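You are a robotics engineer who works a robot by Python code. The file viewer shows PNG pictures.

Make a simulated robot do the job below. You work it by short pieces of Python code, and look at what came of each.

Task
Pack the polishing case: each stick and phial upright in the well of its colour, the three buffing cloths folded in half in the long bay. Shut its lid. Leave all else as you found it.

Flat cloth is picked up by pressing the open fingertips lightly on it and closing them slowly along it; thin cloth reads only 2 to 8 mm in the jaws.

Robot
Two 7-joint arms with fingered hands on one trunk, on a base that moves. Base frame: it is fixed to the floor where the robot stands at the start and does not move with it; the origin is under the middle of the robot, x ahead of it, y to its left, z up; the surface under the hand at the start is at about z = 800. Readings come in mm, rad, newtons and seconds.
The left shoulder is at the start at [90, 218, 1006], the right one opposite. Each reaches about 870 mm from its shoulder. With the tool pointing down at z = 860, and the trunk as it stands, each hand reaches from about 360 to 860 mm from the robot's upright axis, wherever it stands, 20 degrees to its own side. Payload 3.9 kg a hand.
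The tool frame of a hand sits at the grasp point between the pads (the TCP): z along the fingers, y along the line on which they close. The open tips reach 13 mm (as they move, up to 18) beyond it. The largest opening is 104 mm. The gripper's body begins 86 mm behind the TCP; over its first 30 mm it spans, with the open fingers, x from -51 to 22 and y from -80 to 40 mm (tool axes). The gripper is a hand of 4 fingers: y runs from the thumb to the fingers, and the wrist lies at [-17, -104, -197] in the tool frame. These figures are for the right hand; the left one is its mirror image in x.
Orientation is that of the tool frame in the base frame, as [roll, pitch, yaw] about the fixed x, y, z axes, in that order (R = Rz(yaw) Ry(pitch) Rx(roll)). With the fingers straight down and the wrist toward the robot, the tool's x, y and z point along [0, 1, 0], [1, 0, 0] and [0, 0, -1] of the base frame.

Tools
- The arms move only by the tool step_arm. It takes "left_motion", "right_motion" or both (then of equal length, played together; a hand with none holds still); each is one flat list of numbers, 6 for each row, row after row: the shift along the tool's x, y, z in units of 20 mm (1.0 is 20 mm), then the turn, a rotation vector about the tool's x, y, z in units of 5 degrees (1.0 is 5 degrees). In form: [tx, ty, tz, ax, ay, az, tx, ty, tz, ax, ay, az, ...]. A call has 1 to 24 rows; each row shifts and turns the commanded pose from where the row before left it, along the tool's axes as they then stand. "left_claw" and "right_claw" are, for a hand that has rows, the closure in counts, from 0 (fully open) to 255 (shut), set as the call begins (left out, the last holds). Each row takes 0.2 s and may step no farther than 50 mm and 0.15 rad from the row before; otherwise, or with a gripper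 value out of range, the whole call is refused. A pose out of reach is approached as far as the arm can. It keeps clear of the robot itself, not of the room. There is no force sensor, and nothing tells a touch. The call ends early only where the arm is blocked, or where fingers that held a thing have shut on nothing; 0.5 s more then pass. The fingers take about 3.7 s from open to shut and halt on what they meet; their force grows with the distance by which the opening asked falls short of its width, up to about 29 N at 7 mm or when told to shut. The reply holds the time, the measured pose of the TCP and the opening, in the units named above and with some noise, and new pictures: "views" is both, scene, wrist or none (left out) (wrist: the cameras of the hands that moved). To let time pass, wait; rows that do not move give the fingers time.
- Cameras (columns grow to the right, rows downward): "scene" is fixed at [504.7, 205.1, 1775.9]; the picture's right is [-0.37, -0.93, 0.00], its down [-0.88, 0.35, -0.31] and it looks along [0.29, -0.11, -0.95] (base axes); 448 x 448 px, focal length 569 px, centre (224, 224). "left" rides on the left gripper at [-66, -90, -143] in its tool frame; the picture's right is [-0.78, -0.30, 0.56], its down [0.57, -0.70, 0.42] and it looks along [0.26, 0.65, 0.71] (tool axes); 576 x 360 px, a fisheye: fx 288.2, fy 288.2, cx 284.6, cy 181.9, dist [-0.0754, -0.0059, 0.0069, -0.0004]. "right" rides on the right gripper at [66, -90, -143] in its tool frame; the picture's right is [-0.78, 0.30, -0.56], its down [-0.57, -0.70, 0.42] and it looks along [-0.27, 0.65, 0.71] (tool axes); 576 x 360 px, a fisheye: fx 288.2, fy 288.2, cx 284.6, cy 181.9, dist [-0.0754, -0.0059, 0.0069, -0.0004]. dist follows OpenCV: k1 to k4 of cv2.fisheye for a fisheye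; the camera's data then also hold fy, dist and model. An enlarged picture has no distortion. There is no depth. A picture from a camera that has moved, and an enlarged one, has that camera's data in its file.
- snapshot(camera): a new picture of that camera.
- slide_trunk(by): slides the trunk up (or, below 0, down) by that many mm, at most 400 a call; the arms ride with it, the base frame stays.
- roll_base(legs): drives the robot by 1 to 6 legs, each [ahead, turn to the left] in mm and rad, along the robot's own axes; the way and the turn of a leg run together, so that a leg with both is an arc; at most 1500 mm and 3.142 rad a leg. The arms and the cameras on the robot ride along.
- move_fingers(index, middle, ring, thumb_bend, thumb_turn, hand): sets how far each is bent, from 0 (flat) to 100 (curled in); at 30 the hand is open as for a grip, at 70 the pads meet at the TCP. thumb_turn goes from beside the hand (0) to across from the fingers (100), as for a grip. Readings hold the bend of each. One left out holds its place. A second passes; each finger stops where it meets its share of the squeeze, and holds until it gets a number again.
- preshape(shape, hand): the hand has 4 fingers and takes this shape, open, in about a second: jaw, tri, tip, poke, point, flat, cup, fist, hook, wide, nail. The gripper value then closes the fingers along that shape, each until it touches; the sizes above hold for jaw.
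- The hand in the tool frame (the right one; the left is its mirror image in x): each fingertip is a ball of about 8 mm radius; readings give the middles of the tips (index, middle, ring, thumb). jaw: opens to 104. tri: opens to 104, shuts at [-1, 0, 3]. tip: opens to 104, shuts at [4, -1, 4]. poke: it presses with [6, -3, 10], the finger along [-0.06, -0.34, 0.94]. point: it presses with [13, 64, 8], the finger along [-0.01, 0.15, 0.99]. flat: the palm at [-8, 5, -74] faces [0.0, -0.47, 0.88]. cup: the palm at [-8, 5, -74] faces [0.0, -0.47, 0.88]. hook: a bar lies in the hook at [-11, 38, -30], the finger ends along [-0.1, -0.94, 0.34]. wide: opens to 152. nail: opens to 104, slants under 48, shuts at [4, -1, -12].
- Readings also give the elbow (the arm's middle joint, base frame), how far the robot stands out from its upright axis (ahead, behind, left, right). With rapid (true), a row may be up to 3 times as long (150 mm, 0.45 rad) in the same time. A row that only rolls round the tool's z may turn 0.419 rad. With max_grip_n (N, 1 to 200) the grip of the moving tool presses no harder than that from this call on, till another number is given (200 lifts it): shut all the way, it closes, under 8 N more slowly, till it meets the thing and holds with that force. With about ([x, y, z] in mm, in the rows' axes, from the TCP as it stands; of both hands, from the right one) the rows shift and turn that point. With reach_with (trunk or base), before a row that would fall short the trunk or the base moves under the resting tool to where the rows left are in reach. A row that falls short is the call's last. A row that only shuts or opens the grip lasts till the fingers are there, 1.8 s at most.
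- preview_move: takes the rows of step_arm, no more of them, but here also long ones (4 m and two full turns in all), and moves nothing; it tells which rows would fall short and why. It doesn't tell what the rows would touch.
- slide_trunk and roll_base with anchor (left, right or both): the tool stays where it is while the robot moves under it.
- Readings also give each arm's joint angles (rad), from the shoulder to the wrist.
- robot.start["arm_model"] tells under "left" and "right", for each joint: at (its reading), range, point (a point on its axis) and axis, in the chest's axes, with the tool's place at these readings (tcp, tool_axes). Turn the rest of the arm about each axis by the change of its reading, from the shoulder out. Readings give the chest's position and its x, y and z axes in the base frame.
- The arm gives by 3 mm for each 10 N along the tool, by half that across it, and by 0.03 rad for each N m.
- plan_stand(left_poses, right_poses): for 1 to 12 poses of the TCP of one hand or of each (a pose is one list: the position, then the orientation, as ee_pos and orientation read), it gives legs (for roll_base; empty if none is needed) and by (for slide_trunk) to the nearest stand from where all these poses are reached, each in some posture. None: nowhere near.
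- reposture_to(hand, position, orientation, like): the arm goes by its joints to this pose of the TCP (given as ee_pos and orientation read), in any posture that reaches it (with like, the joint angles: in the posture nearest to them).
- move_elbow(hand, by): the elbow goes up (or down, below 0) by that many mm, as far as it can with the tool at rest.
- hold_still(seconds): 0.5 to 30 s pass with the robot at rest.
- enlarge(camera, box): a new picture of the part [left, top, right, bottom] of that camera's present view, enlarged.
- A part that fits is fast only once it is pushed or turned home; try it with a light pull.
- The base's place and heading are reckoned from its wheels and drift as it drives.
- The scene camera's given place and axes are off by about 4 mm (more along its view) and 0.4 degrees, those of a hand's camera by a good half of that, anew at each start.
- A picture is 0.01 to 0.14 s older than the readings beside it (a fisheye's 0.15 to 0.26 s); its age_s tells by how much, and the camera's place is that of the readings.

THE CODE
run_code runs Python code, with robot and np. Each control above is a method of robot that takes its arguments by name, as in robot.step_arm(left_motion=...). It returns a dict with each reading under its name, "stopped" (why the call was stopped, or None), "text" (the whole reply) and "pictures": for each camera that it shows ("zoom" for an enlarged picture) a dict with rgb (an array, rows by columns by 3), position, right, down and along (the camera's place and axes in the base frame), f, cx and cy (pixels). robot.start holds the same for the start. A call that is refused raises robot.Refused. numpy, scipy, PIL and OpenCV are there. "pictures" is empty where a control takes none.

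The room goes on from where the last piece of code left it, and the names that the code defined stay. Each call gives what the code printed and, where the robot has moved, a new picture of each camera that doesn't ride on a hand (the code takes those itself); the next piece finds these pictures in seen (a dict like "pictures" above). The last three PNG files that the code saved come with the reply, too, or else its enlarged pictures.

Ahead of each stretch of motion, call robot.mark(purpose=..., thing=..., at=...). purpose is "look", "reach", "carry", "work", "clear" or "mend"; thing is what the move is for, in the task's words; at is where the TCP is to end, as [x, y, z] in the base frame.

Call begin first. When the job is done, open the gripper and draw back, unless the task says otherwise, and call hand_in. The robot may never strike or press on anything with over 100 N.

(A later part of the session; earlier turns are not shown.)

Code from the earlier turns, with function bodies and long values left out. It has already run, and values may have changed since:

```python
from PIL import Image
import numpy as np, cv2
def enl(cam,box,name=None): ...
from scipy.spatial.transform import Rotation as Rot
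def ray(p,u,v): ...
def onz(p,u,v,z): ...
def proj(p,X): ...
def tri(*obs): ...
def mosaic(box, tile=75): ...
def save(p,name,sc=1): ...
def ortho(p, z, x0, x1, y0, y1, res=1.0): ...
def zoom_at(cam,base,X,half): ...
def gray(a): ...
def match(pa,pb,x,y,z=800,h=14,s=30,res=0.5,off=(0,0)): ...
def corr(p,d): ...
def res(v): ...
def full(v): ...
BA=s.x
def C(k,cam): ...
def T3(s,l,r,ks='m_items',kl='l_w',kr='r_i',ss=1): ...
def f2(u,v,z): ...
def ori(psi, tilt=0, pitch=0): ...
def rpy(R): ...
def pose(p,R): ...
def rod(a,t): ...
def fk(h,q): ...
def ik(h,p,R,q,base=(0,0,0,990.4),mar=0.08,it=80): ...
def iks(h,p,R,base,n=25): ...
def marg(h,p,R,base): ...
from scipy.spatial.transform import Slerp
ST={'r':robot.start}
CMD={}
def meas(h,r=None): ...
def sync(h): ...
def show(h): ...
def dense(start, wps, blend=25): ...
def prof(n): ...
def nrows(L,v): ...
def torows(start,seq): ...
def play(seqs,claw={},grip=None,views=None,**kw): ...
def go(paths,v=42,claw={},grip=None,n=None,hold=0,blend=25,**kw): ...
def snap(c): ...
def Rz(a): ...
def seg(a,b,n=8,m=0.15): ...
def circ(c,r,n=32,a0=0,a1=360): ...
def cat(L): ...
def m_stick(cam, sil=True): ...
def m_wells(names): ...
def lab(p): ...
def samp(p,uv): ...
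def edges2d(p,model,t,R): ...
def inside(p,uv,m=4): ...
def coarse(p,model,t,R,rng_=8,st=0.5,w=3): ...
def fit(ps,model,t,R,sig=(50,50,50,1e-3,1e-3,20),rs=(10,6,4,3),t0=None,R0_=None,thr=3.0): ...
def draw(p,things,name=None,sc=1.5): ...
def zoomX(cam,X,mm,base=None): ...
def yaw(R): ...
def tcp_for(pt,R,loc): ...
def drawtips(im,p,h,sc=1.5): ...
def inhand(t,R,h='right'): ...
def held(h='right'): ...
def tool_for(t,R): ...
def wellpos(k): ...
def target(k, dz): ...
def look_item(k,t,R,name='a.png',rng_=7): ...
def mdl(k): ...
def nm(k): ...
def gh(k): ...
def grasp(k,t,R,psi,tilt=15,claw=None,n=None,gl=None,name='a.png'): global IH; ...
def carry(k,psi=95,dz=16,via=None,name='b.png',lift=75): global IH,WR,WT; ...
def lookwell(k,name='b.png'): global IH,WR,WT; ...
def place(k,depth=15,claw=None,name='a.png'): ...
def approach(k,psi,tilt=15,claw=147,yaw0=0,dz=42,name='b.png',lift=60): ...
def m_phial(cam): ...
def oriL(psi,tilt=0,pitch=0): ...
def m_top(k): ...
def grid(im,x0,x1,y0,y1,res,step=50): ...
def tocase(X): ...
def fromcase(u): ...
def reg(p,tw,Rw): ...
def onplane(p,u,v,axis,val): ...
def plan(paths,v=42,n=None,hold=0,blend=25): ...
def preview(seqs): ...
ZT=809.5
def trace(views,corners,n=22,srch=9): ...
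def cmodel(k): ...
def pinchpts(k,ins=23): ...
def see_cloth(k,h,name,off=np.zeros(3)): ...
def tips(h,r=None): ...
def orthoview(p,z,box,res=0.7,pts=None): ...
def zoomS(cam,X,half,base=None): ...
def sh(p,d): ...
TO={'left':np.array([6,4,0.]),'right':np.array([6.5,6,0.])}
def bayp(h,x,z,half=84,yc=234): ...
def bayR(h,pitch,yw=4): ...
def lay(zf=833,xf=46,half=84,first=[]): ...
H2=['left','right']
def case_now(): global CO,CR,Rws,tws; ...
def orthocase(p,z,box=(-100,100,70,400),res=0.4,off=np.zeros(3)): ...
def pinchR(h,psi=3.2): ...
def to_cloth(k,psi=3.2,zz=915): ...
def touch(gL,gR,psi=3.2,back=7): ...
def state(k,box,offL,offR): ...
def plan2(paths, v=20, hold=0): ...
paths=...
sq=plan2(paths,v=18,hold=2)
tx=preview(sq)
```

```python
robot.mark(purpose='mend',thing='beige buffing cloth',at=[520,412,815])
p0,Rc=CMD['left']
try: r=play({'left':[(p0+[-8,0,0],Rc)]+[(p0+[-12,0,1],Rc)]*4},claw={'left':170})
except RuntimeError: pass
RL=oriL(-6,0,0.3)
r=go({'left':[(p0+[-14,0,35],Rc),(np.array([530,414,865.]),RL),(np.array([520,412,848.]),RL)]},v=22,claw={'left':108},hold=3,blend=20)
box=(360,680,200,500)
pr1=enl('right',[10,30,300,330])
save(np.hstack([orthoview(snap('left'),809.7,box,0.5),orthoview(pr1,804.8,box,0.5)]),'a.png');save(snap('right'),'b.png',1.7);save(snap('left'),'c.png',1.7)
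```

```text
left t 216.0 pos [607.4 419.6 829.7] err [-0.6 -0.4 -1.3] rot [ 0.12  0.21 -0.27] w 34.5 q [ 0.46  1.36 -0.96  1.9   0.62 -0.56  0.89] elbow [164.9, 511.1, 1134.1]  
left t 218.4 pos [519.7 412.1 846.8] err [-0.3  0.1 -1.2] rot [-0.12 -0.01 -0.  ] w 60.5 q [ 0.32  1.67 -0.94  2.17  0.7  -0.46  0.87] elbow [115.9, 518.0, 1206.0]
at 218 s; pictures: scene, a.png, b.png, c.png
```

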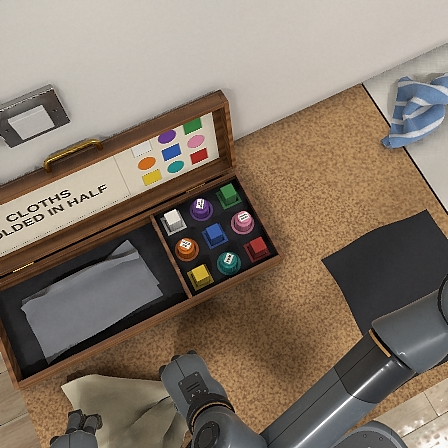

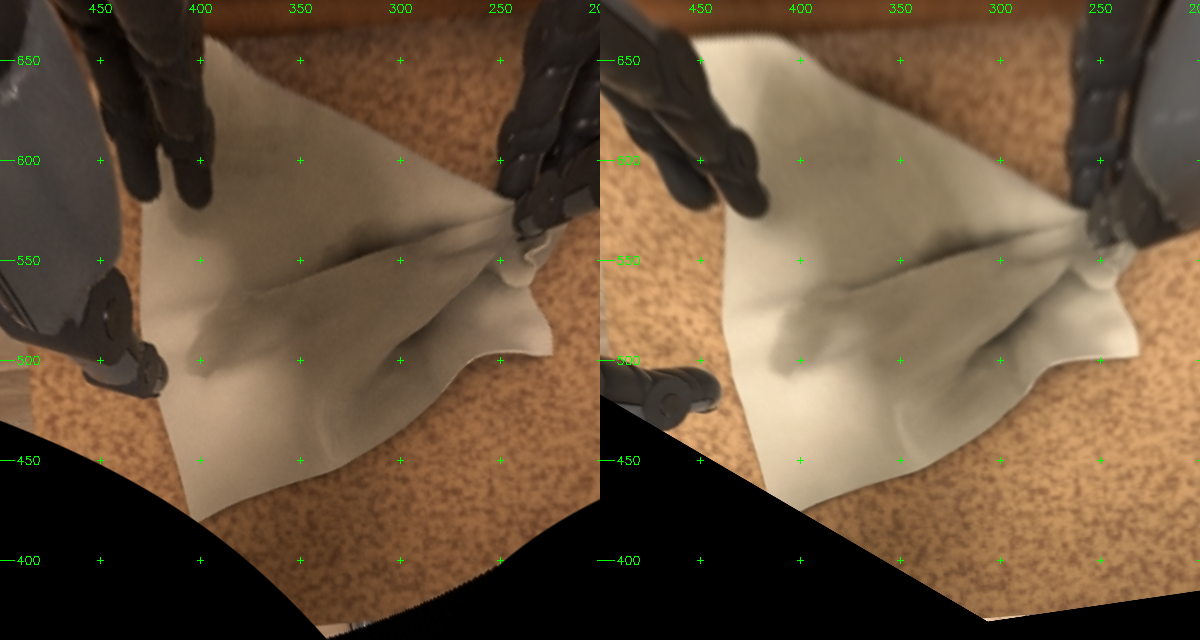

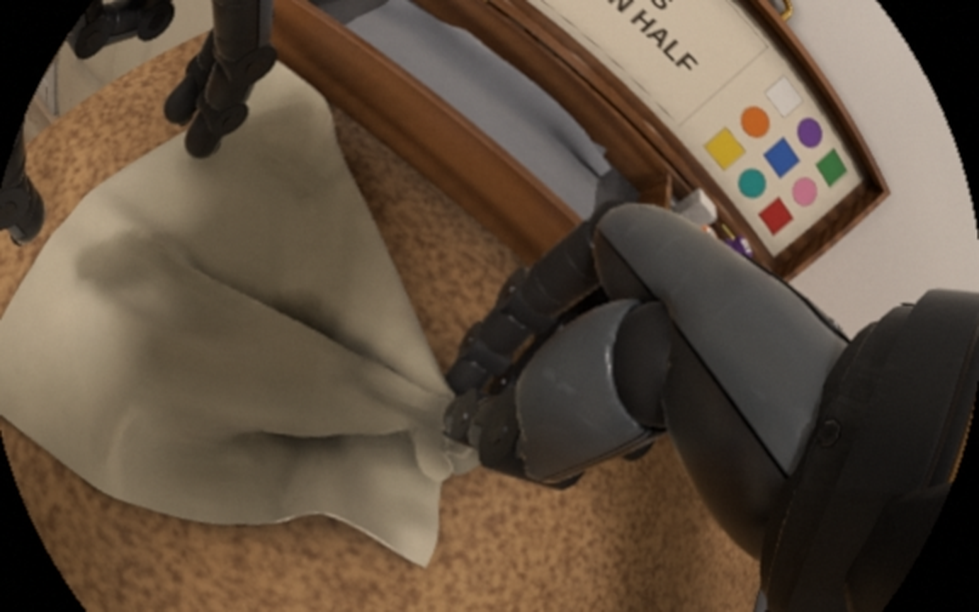

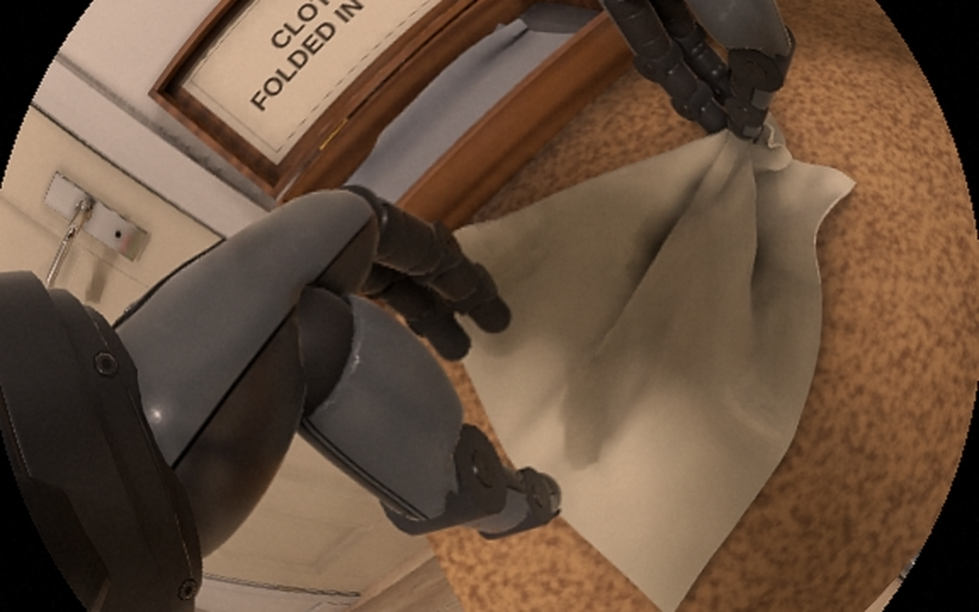

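```python
Sg=corr(mosaic([0,340,150,448],tile=75),BA[:6]); save(orthoview(Sg,ZT,(500,700,300,500),0.3),'d.png'); d0=np.array(Image.open('d.png'))
RL=oriL(-2,0,0.3); cL=np.array([533,411,812.9])
r=go({'left':[(cL+[-3,0,16],RL),(cL,RL)]},v=10,hold=1,blend=6); print(r['left_fingertips'],tips('left')[:,2])
give=meas('left')[0][2]-cL[2]
if give>1.0:
    robot.mark(purpose='work',thing='beige buffing cloth',at=list(map(float,cL)))
    try: r=play({'left':[CMD['left']]*2},claw={'left':255})
    except RuntimeError: r=ST['r']
    print(r['left_fingertips'])
save(zoomS('right',meas('left')[0]+[0,0,-10],45),'a.png',1.2)
pr1=enl('right',[10,30,300,330])
save(np.hstack([orthoview(snap('left'),809.7,box,0.5),orthoview(pr1,804.8,box,0.5)]),'b.png'); save(d0,'c.png')
```

```text
left t 220.3 pos [532.9 410.4 814.7] err [-0.1 -0.6  1.8] rot [ 0.1  -0.31  0.12] w 59.4 q [ 0.32  1.53 -0.96  2.08  0.55 -0.51  0.98] elbow [126.9, 518.2, 1167.0]  
[[-10.1, 37.1, 4.4], [10.7, 36.5, 3.7], [30.4, -7.3, -54.3], [-0.8, -38.7, 3.3]] [810.67 811.41 810.99]
left t 224.0 pos [533.4 410.7 813.2] err [ 0.4 -0.3  0.3] rot [-0.01 -0.19  0.12] w 7.5 q [ 0.32  1.53 -0.96  2.08  0.55 -0.52  0.97] elbow [127.0, 517.8, 1166.0]  
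[[-8.0, 16.0, 2.1], [10.2, -13.3, -5.3], [29.9, -6.3, -61.1], [-2.1, 3.6, -5.3]]
at 224 s; pictures: scene, a.png, b.png, c.png
```

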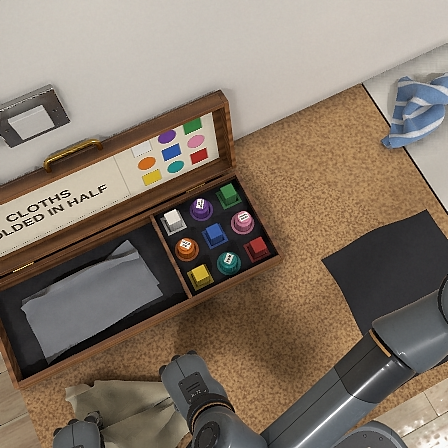

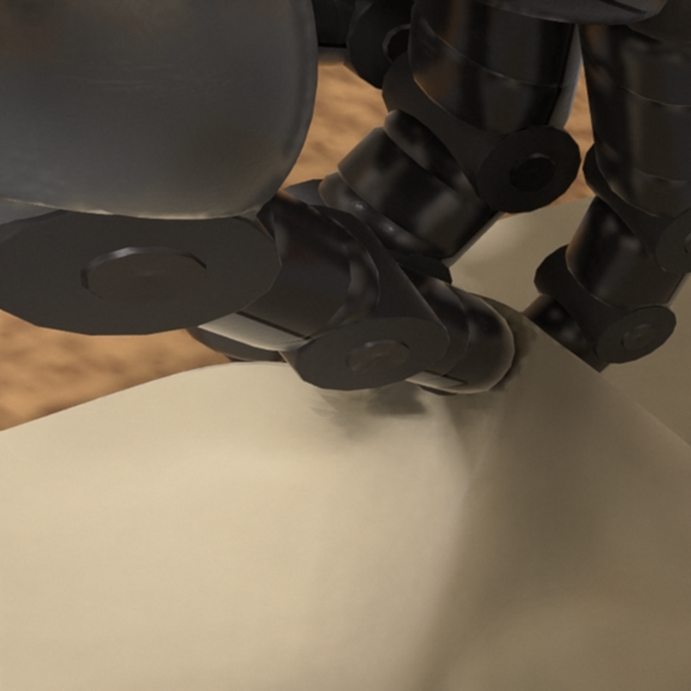

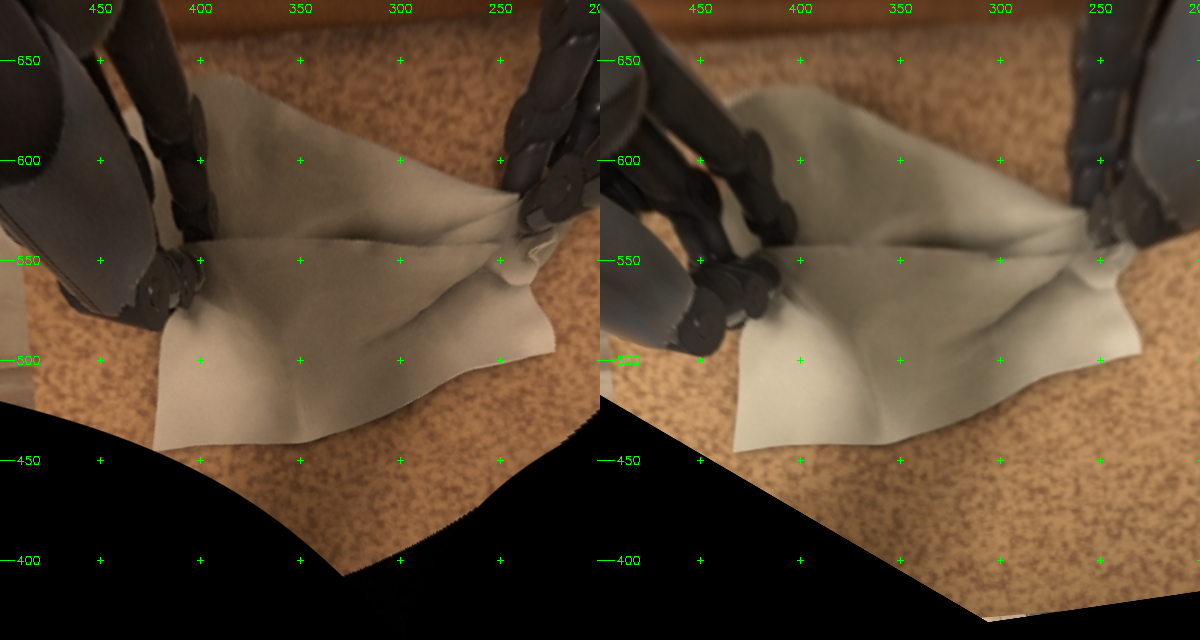

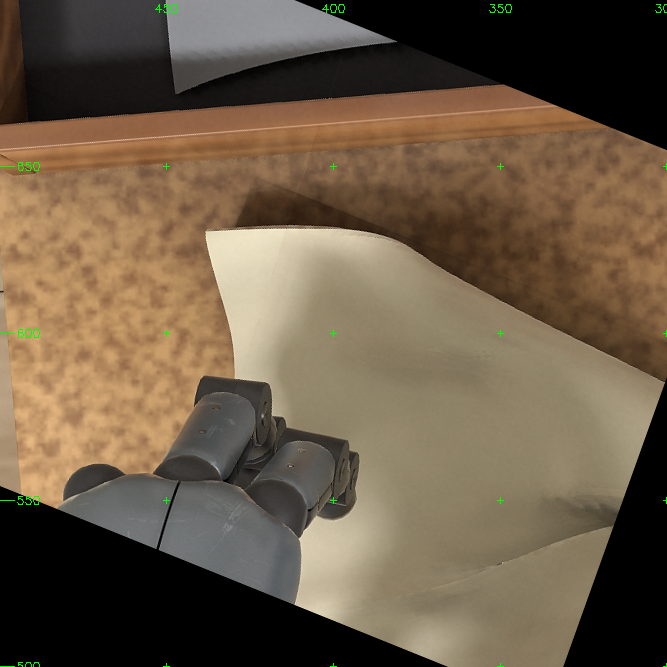

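```python
case_now()
HALF=79
robot.mark(purpose='carry',thing='beige buffing cloth',at=list(map(float,bayp('right',38,837,HALF))))
pl0=CMD['left'][0];pr0=CMD['right'][0]
paths={'left':[(pl0+[2,0,50],CMD['left'][1]),(bayp('left',-170,932,HALF),bayR('left',4))],
       'right':[(pr0+[0,-1,34],CMD['right'][1]),(bayp('right',-170,932,HALF),bayR('right',4))]}
sq=plan2(paths,v=14,hold=3); print(len(sq['left']),[round(float(np.linalg.norm(a[0]-b[0]))) for a,b in zip(sq['left'],sq['right'])])
tx=preview(sq); print(tx[:100]); assert 'every row' in tx
try: r=play(sq)
except RuntimeError: r=ST['r']
for h in H2: print(r[h+'_fingertips'])
save(snap('left'),'a.png',1.7);save(snap('right'),'b.png',1.7);save(mosaic([0,290,225,448],tile=112),'c.png')
```

```text
case [765.77 113.94 838.2 ] 4.567635391196718 (219, 233, 0.49)
15 [158, 158, 158, 158, 158, 158, 157, 157, 157, 156, 156, 156, 156, 156, 156]
every row is in reach
left fingertips at the last pose, as now bent (base frame): [[593.0, 408.0, 93
left t 227.2 pos [576.8 416.1 930.4] err [-0.59 -0.31 -1.6 ] rot [ 0.28  0.19 -0.08] w 4.7 q [ 0.51  1.68 -0.87  2.17  0.91 -0.6   0.88] elbow [132.0, 518.1, 1219.8]  
right t 227.2 pos [591.1 260.9 932.6] err [ 0.63 -0.01  0.6 ] rot [-0.15  0.22 -0.16] w 0.0 q [ 1.52  0.32 -1.58  1.71  0.77 -1.42  1.92] elbow [512.8, -122.9, 1187.9]  
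[[-8.0, 17.6, 3.0], [10.2, -13.3, -5.3], [30.2, -4.7, -64.2], [-3.4, 4.6, -3.6]]
[[8.4, 9.5, 3.4], [-11.2, -1.1, 3.6], [-29.9, -5.5, -63.6], [2.9, -5.2, 1.7]]
at 228 s; pictures: scene, a.png, b.png, c.png
```

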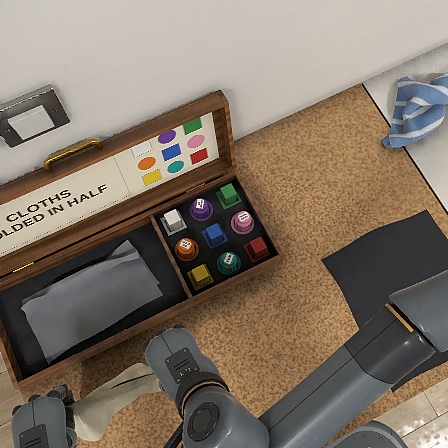

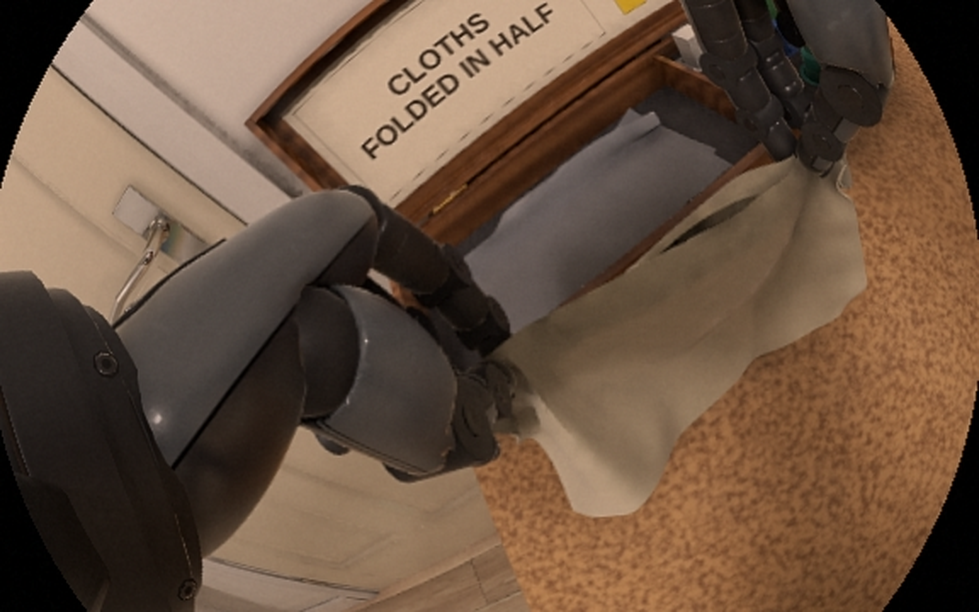

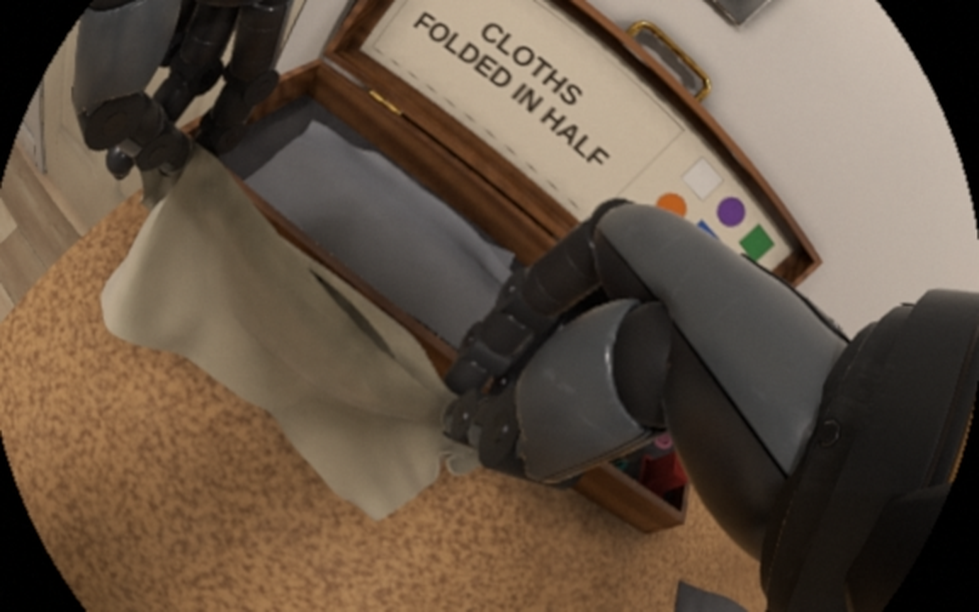

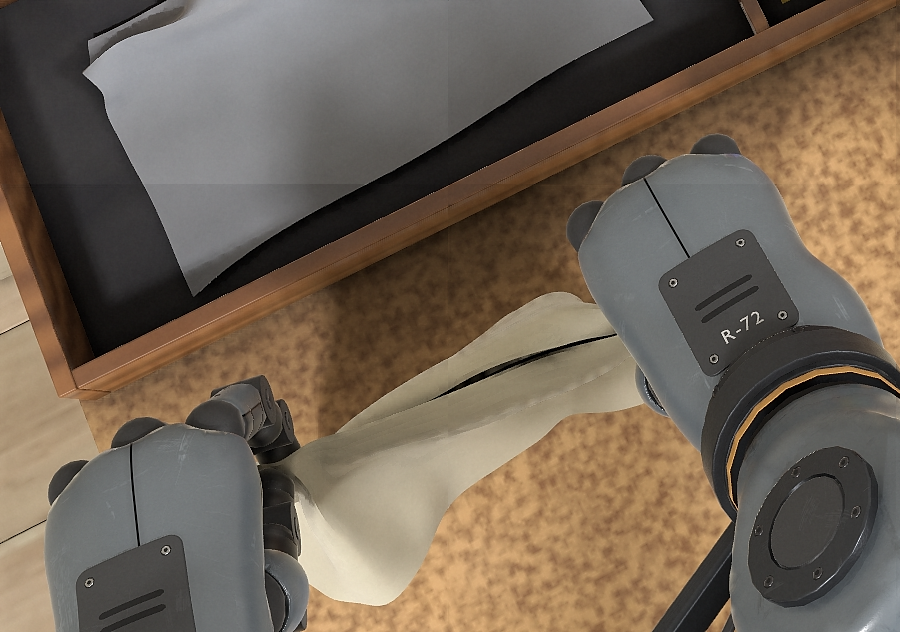

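```python
A=zoomX('left',np.array([585,320,870.]),90);B=zoomX('right',np.array([575,360,870.]),90); save(A,'a.png',1.5);save(B,'b.png',1.5)
save(zoomX('scene',np.array([590,320,880.]),90),'c.png',1.8)
```

```text
at 228 s; pictures: a.png, b.png, c.png
```

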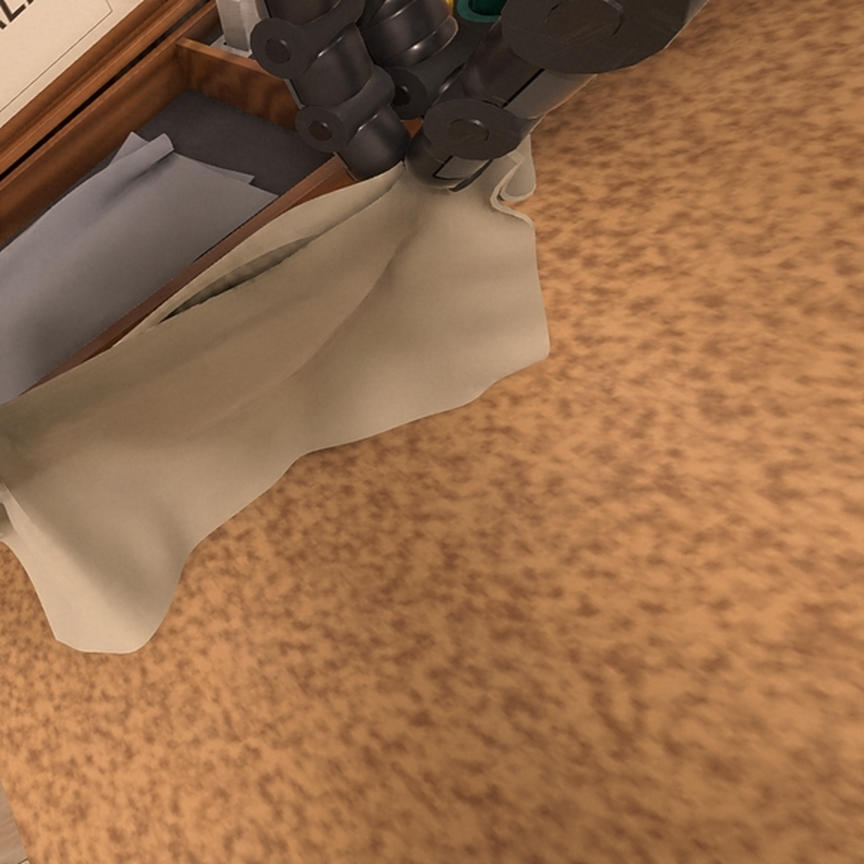

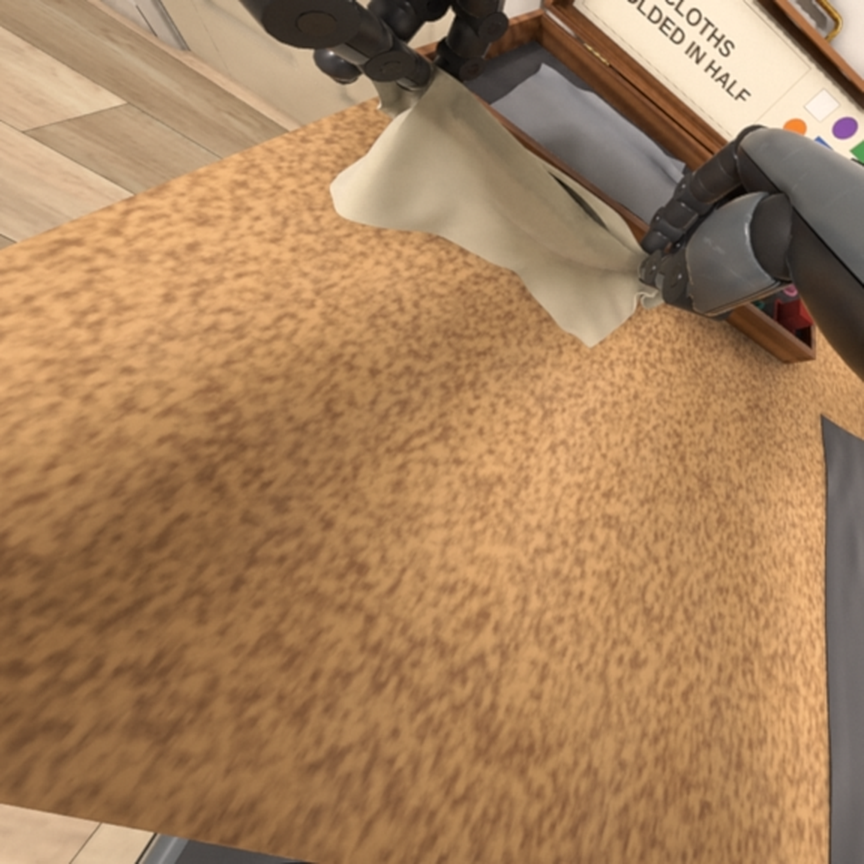

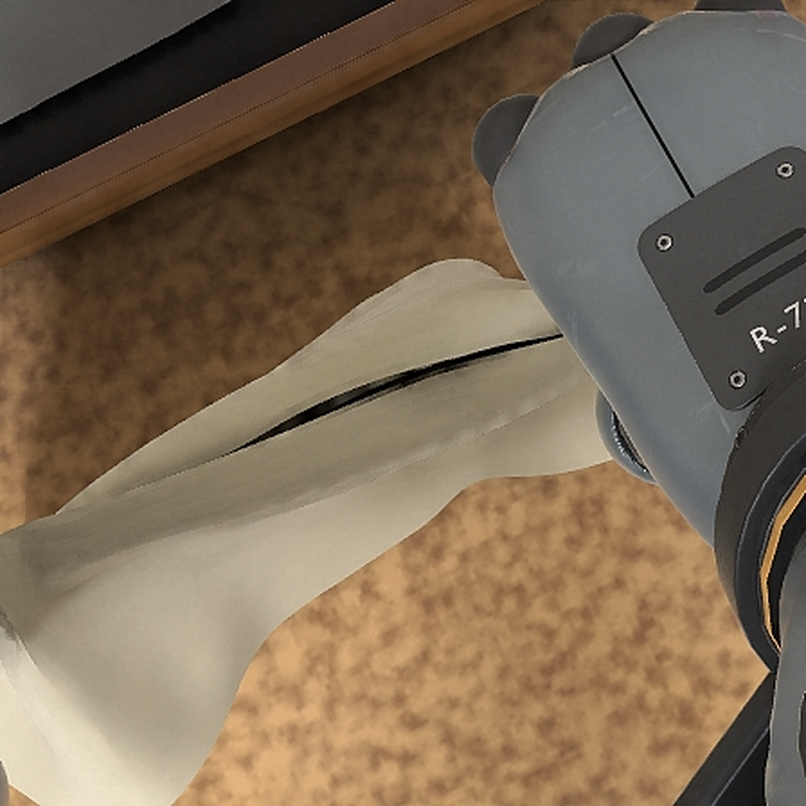

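```python
HALF=82
def lay(zf,xf,half,dxl=0):
    W=[(-100,922,8),(-58,902,14),(-25,870,18),(4,zf+4,20),(xf,zf,20)]
    return {h:[(bayp(h,x+(dxl if h=='left' else 0),z,half),bayR(h,pi)) for x,z,pi in W] for h in H2}
sq=plan(lay(838,38,HALF,-5),v=15,hold=2,blend=15); print(len(sq['left']))
tx=preview(sq); print(tx[:100]); assert 'every row' in tx
try: r=play(sq)
except RuntimeError: r=ST['r']
for h in H2: print(r[h+'_fingertips'])
save(snap('left'),'a.png',1.7);save(snap('right'),'b.png',1.7);save(orthocase(corr(mosaic([0,200,225,424],tile=112),BA[:6]),820),'c.png',1.3)
```

```text
20
every row is in reach
left fingertips at the last pose, as now bent (base frame): [[796.0, 428.0, 84
left t 232.0 pos [779.4 434.7 836.4] err [-0.1  -0.86 -1.6 ] rot [ 0.23 -0.08 -0.24] w 4.7 q [ 0.7   0.9  -0.96  1.26  0.58 -0.33  0.73] elbow [273.0, 451.2, 1067.0]  
right t 232.0 pos [798.1 275.2 838.7] err [0.05 0.72 0.7 ] rot [-0.12  0.07  0.07] w 0.0 q [ 1.33 -0.06 -1.83  0.62  0.51 -0.81  1.82] elbow [459.1, -49.1, 1104.9]  
[[-8.0, 17.6, 3.0], [10.2, -13.3, -5.3], [30.2, -4.7, -64.2], [-2.1, 4.9, -4.4]]
[[8.4, 9.5, 3.4], [-11.2, -1.1, 3.6], [-29.9, -5.5, -63.6], [2.9, -5.2, 1.7]]
at 232 s; pictures: scene, a.png, b.png, c.png
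```

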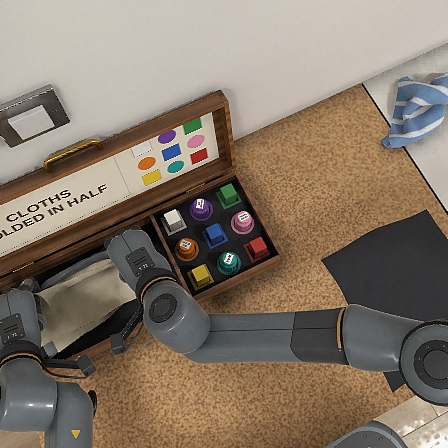

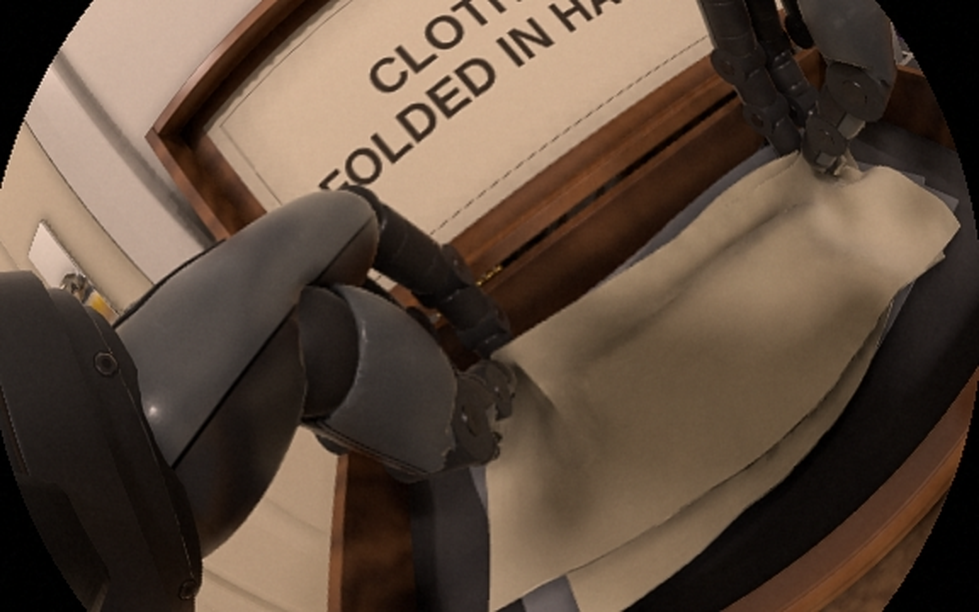

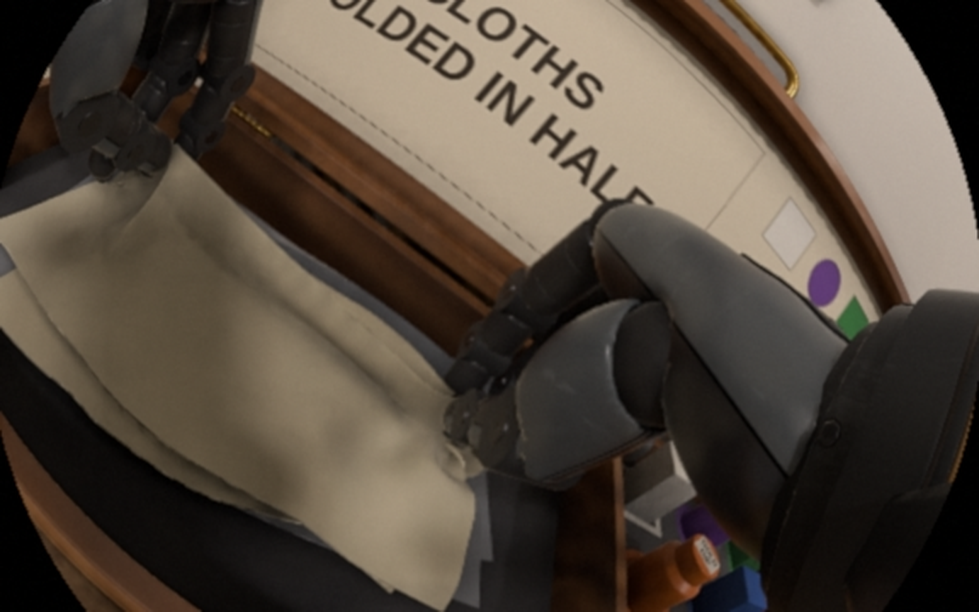

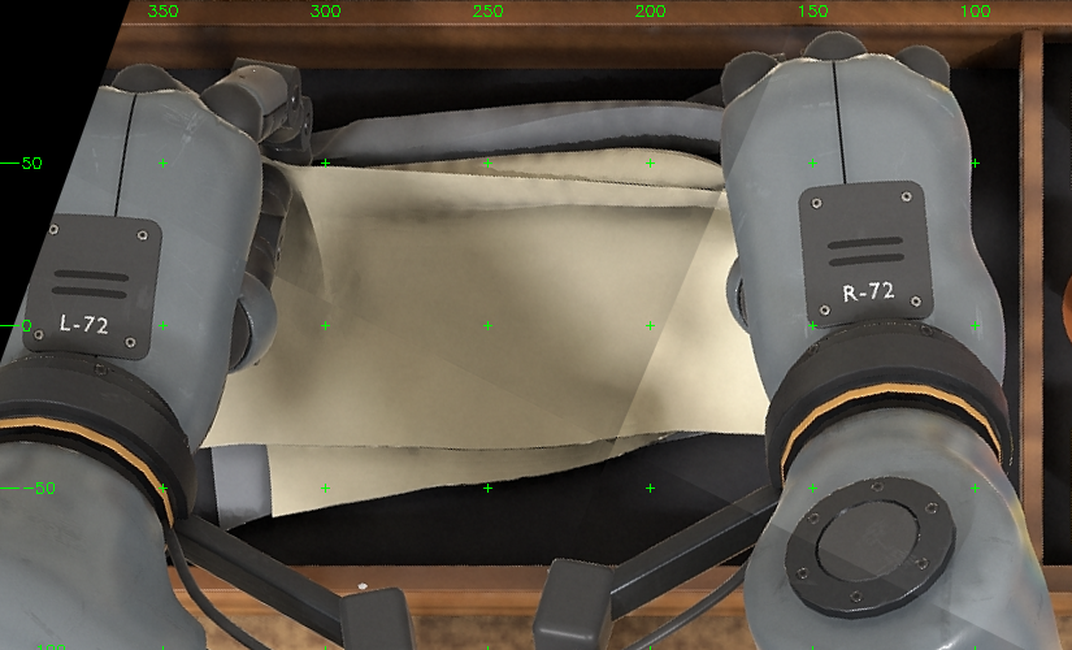

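```python
robot.mark(purpose='clear',thing='beige buffing cloth',at=list(map(float,bayp('right',10,905))))
dx={'left':-5,'right':0}
try:
    r=play({h:[(bayp(h,36+dx[h],838,81),bayR(h,20))]*7 for h in H2},claw={h:180 for h in H2})
    for h in H2: print(r[h+'_fingertips'])
    r=go({h:[(bayp(h,36+dx[h],868,81),bayR(h,18)),(bayp(h,10,905,86),bayR(h,12))] for h in H2},v=20,hold=2,blend=15)
except RuntimeError: r=ST['r']
def bayviews():
    pl1=zoomX('left',fromcase([-10,220,815]),130); pr1=zoomX('right',fromcase([-10,250,815]),130)
    save(np.vstack([orthocase(pl1,821,off=np.array([4,-1,0.5])),orthocase(pr1,821,off=np.array([4,6.5,-4.7]))]),'a.png')
    save(zoomX('left',fromcase([10,140,820]),60),'b.png',1.4)
    save(zoomX('right',fromcase([10,320,820]),60),'c.png',1.4)
case_now(); bayviews()
```

```text
left t 233.7 pos [777.6 434.1 836.7] err [ 0.01 -0.31 -1.3 ] rot [ 0.23 -0.08 -0.18] w 28.1 q [ 0.7   0.91 -0.95  1.27  0.58 -0.33  0.74] elbow [271.2, 451.9, 1066.9]  
right t 233.7 pos [796.2 275.9 838.7] err [0.23 0.58 0.7 ] rot [-0.12  0.07  0.07] w 31.5 q [ 1.33 -0.06 -1.83  0.63  0.51 -0.82  1.83] elbow [459.0, -49.9, 1104.9]  
[[-9.2, 23.1, 3.4], [10.9, 22.8, 3.9], [29.6, -7.2, -53.4], [-0.6, -24.2, 3.6]]
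[[8.7, 23.0, 4.9], [-11.3, 22.3, 2.8], [-30.5, -6.3, -53.6], [-0.5, -24.1, 3.0]]
left t 235.7 pos [756.  437.1 903.2] err [-0.26 -0.62 -1.8 ] rot [ 0.22  0.05 -0.07] w 30.7 q [ 0.88  1.13 -1.09  1.49  0.92 -0.54  0.66] elbow [267.0, 482.9, 1136.1]  
right t 235.7 pos [770.9 268.4 905.2] err [0.45 0.14 0.2 ] rot [-0.07  0.1  -0.05] w 31.5 q [ 1.49  0.17 -1.69  1.04  0.71 -1.01  1.7 ] elbow [498.0, -88.0, 1163.0]  
case [765.78 113.93 838.2 ] 4.584596754567082 (217, 233, 0.48)
at 236 s; pictures: scene, a.png, b.png, c.png
```

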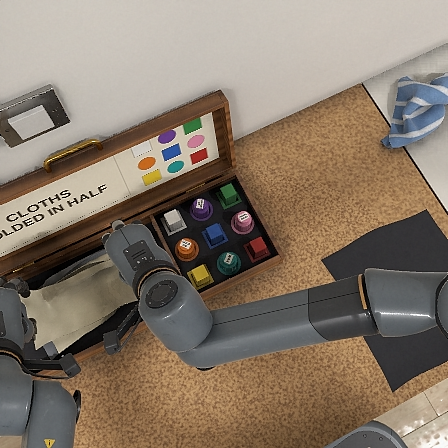

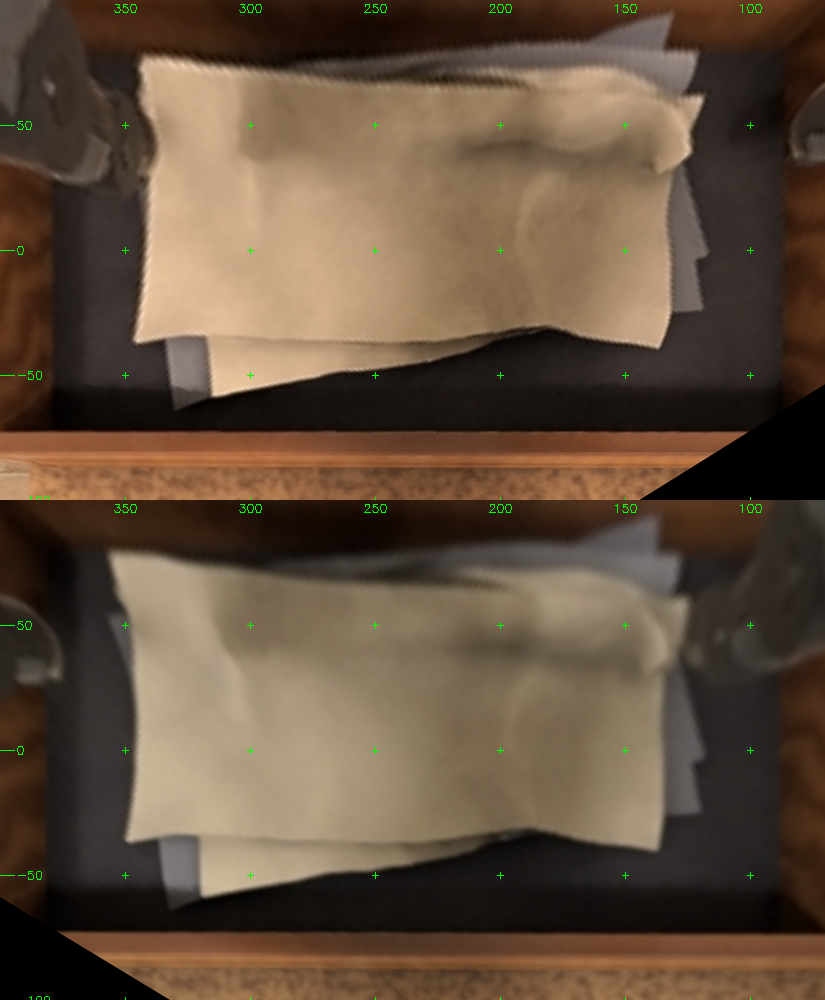

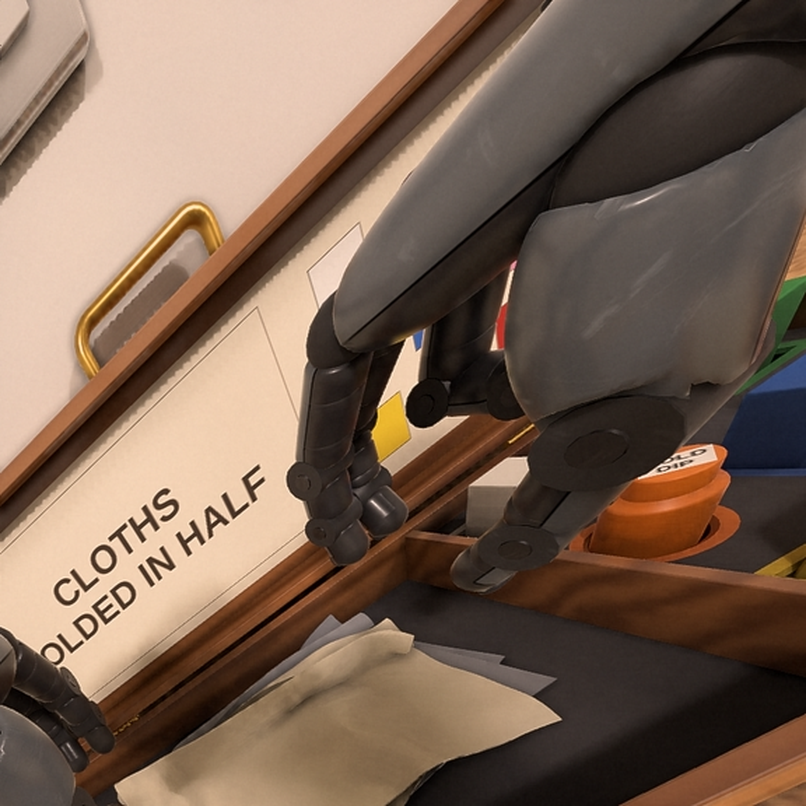

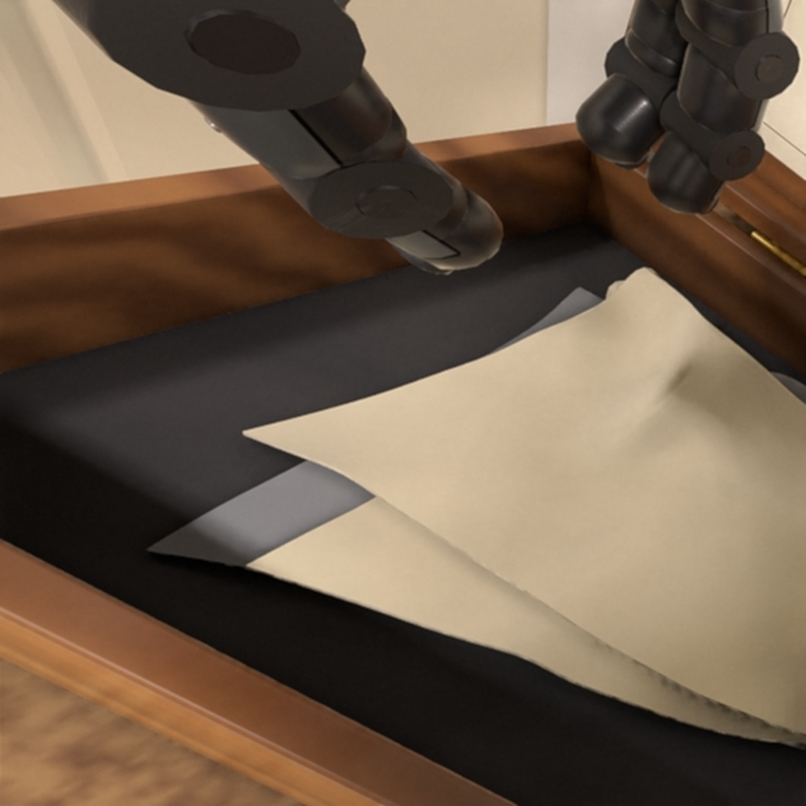

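```python
robot.mark(purpose='reach',thing='beige buffing cloth',at=list(map(float,fromcase([-20,337,826])+TO['left'])))
r=robot.preshape(shape='poke',hand='left'); ST['r']=r; print(r['left_fingertips'],r['left_bend'])
ft=np.array(r['left_fingertips'][0]); Rp=oriL(3,0,8)
tip=fromcase([-19,336,0])+[6,3,0]; tip[2]=814+8
Gp=tcp_for(tip,Rp,ft)
r=go({'left':[(Gp+[0,0,45],Rp),(Gp+[0,0,10],Rp)]},v=18,hold=2,blend=15); print(tips('left'))
save(zoomX('right',tip+[0,0,15],70),'a.png',1.4)
a=orthocase(zoomX('left',tip+[0,-20,0],80),821,(-100,60,250,400),0.25,off=np.array([4,-1,0.5])); u=tocase(tips('left')[0]-[6,3,0]); print(u)
cv2.circle(a,(int((400-u[1])/0.25),int((60-u[0])/0.25)),32,(255,0,0),1); save(a,'b.png')
```

```text
[[-6.5, 6.3, 5.6], [11.2, -2.2, -43.4], [29.4, -6.4, -49.6], [-11.0, 0.8, -36.3]] [67.0, 91.0, 93.0, 100.0, 94.0]
left t 239.3 pos [718.5 455.5 834.9] err [-0.13 -0.96 -1.77] rot [-0.1  -0.23 -0.01] w 0.0 q [ 0.76  1.12 -1.1   1.48  0.81 -0.51  0.72] elbow [249.1, 484.1, 1113.0]  
[[720.15 448.17 832.47]
 [707.19 466.11 879.1 ]
 [710.69 448.16 874.05]]
[-24.99 334.31 832.47]
at 239 s; pictures: scene, a.png, b.png
```

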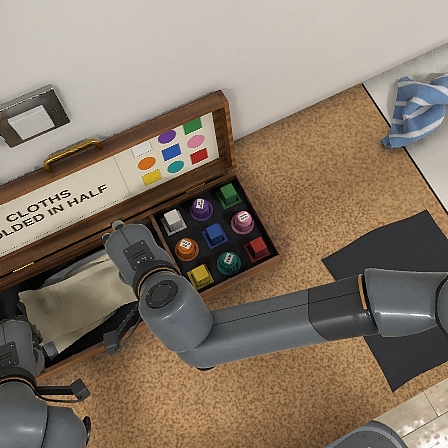

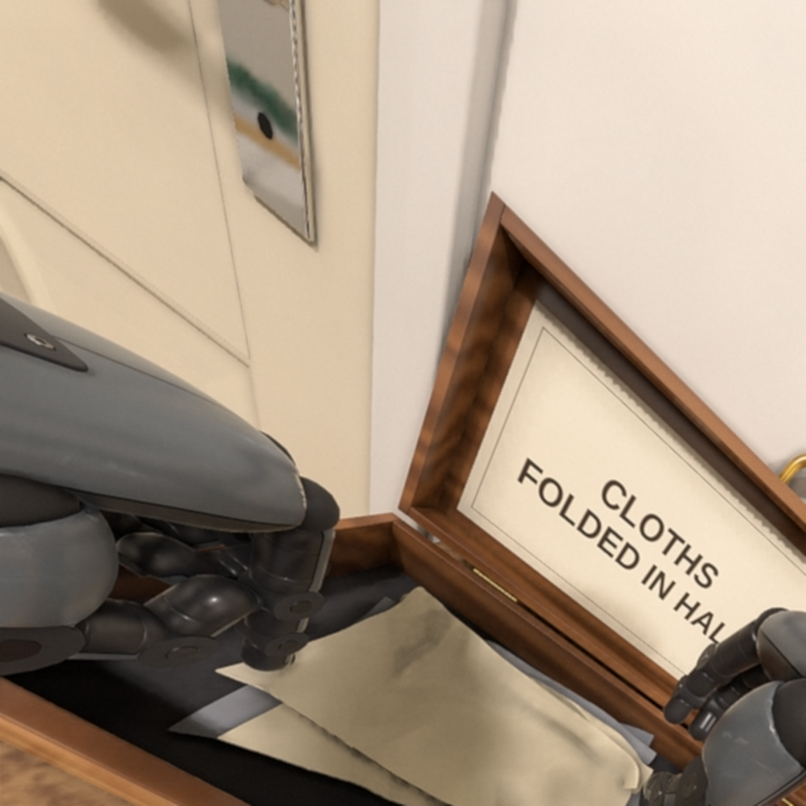

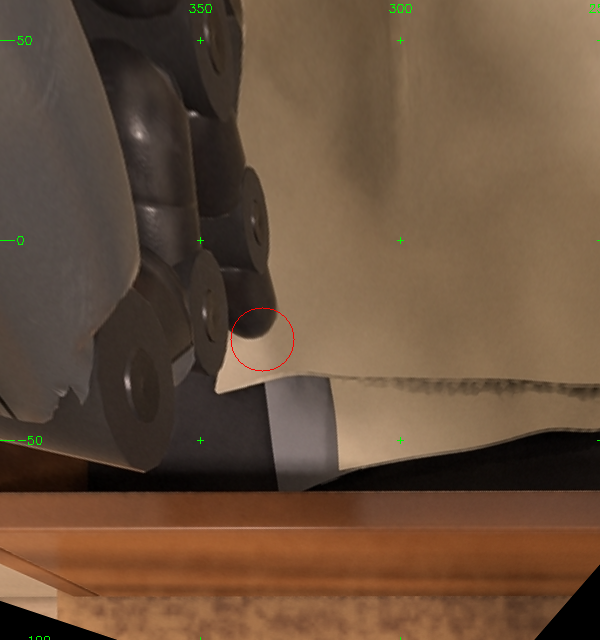

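```python
ft=np.array(ST['r']['left_fingertips'][0]); Rp=oriL(3,0,5)
def tipgoal(x,y,z): t=fromcase([x,y,0])+[6,3,0]; t[2]=z; return (tcp_for(t,Rp,ft),Rp)
r=go({'left':[tipgoal(-18,337,828),tipgoal(-18,337,822.3)]},v=6,hold=1,blend=3); print(tips('left')[0],r['left_fingertips'][0])
save(zoomS('right',tips('left')[0],30),'a.png',1.2)
```

```text
left t 240.8 pos [725.6 458.1 824.9] err [ 0.21 -0.64  0.09] rot [-0.1  -0.2  -0.01] w 0.0 q [ 0.82  1.07 -1.14  1.4   0.92 -0.54  0.62] elbow [267.0, 476.1, 1113.1]  
[727.12 450.76 822.41] [-7.4, 0.9, 2.6]
at 241 s; pictures: scene, a.png
```

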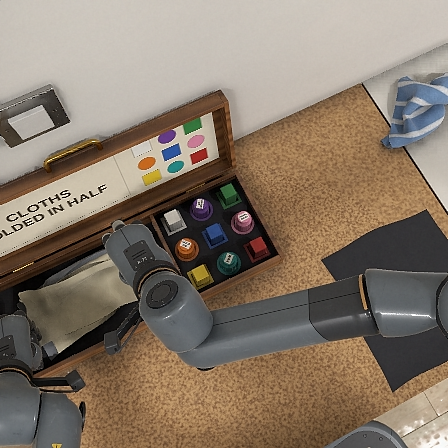

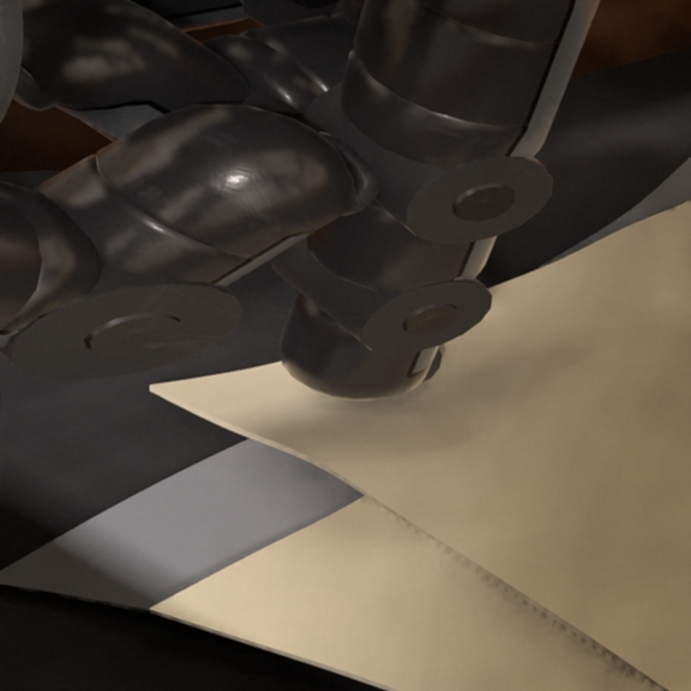

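```python
robot.mark(purpose='work',thing='beige buffing cloth',at=list(map(float,tipgoal(-36,321,823)[0])))
r=go({'left':[tipgoal(-36,321,823.3)]},n=6,hold=1)
save(zoomS('right',tips('left')[0],45),'a.png',1.2)
robot.mark(purpose='clear',thing='beige buffing cloth',at=list(map(float,tipgoal(-30,321,890)[0])))
r=go({'left':[tipgoal(-36,321,850),tipgoal(-30,322,895)]},v=20,hold=2)
pl1=zoomX('left',fromcase([-10,260,815]),100); pr1=zoomX('right',fromcase([-10,250,815]),130)
save(np.vstack([orthocase(pl1,821,off=np.array([4,-1,0.5])),orthocase(pr1,821,off=np.array([4,6.5,-4.7]))]),'b.png')
```

```text
left t 242.3 pos [708.9 440.7 824.8] err [ 0.17 -0.66 -1.01] rot [-0.11 -0.08 -0.01] w 0.0 q [ 0.76  1.11 -1.11  1.5   0.82 -0.57  0.73] elbow [251.0, 483.1, 1111.2]  
left t 244.0 pos [714.8 442.5 895.9] err [ 0.17 -0.33 -1.61] rot [-0.11 -0.08 -0.01] w 0.0 q [ 0.86  1.21 -1.09  1.61  0.96 -0.67  0.68] elbow [248.9, 492.9, 1148.0]
at 244 s; pictures: scene, a.png, b.png
```

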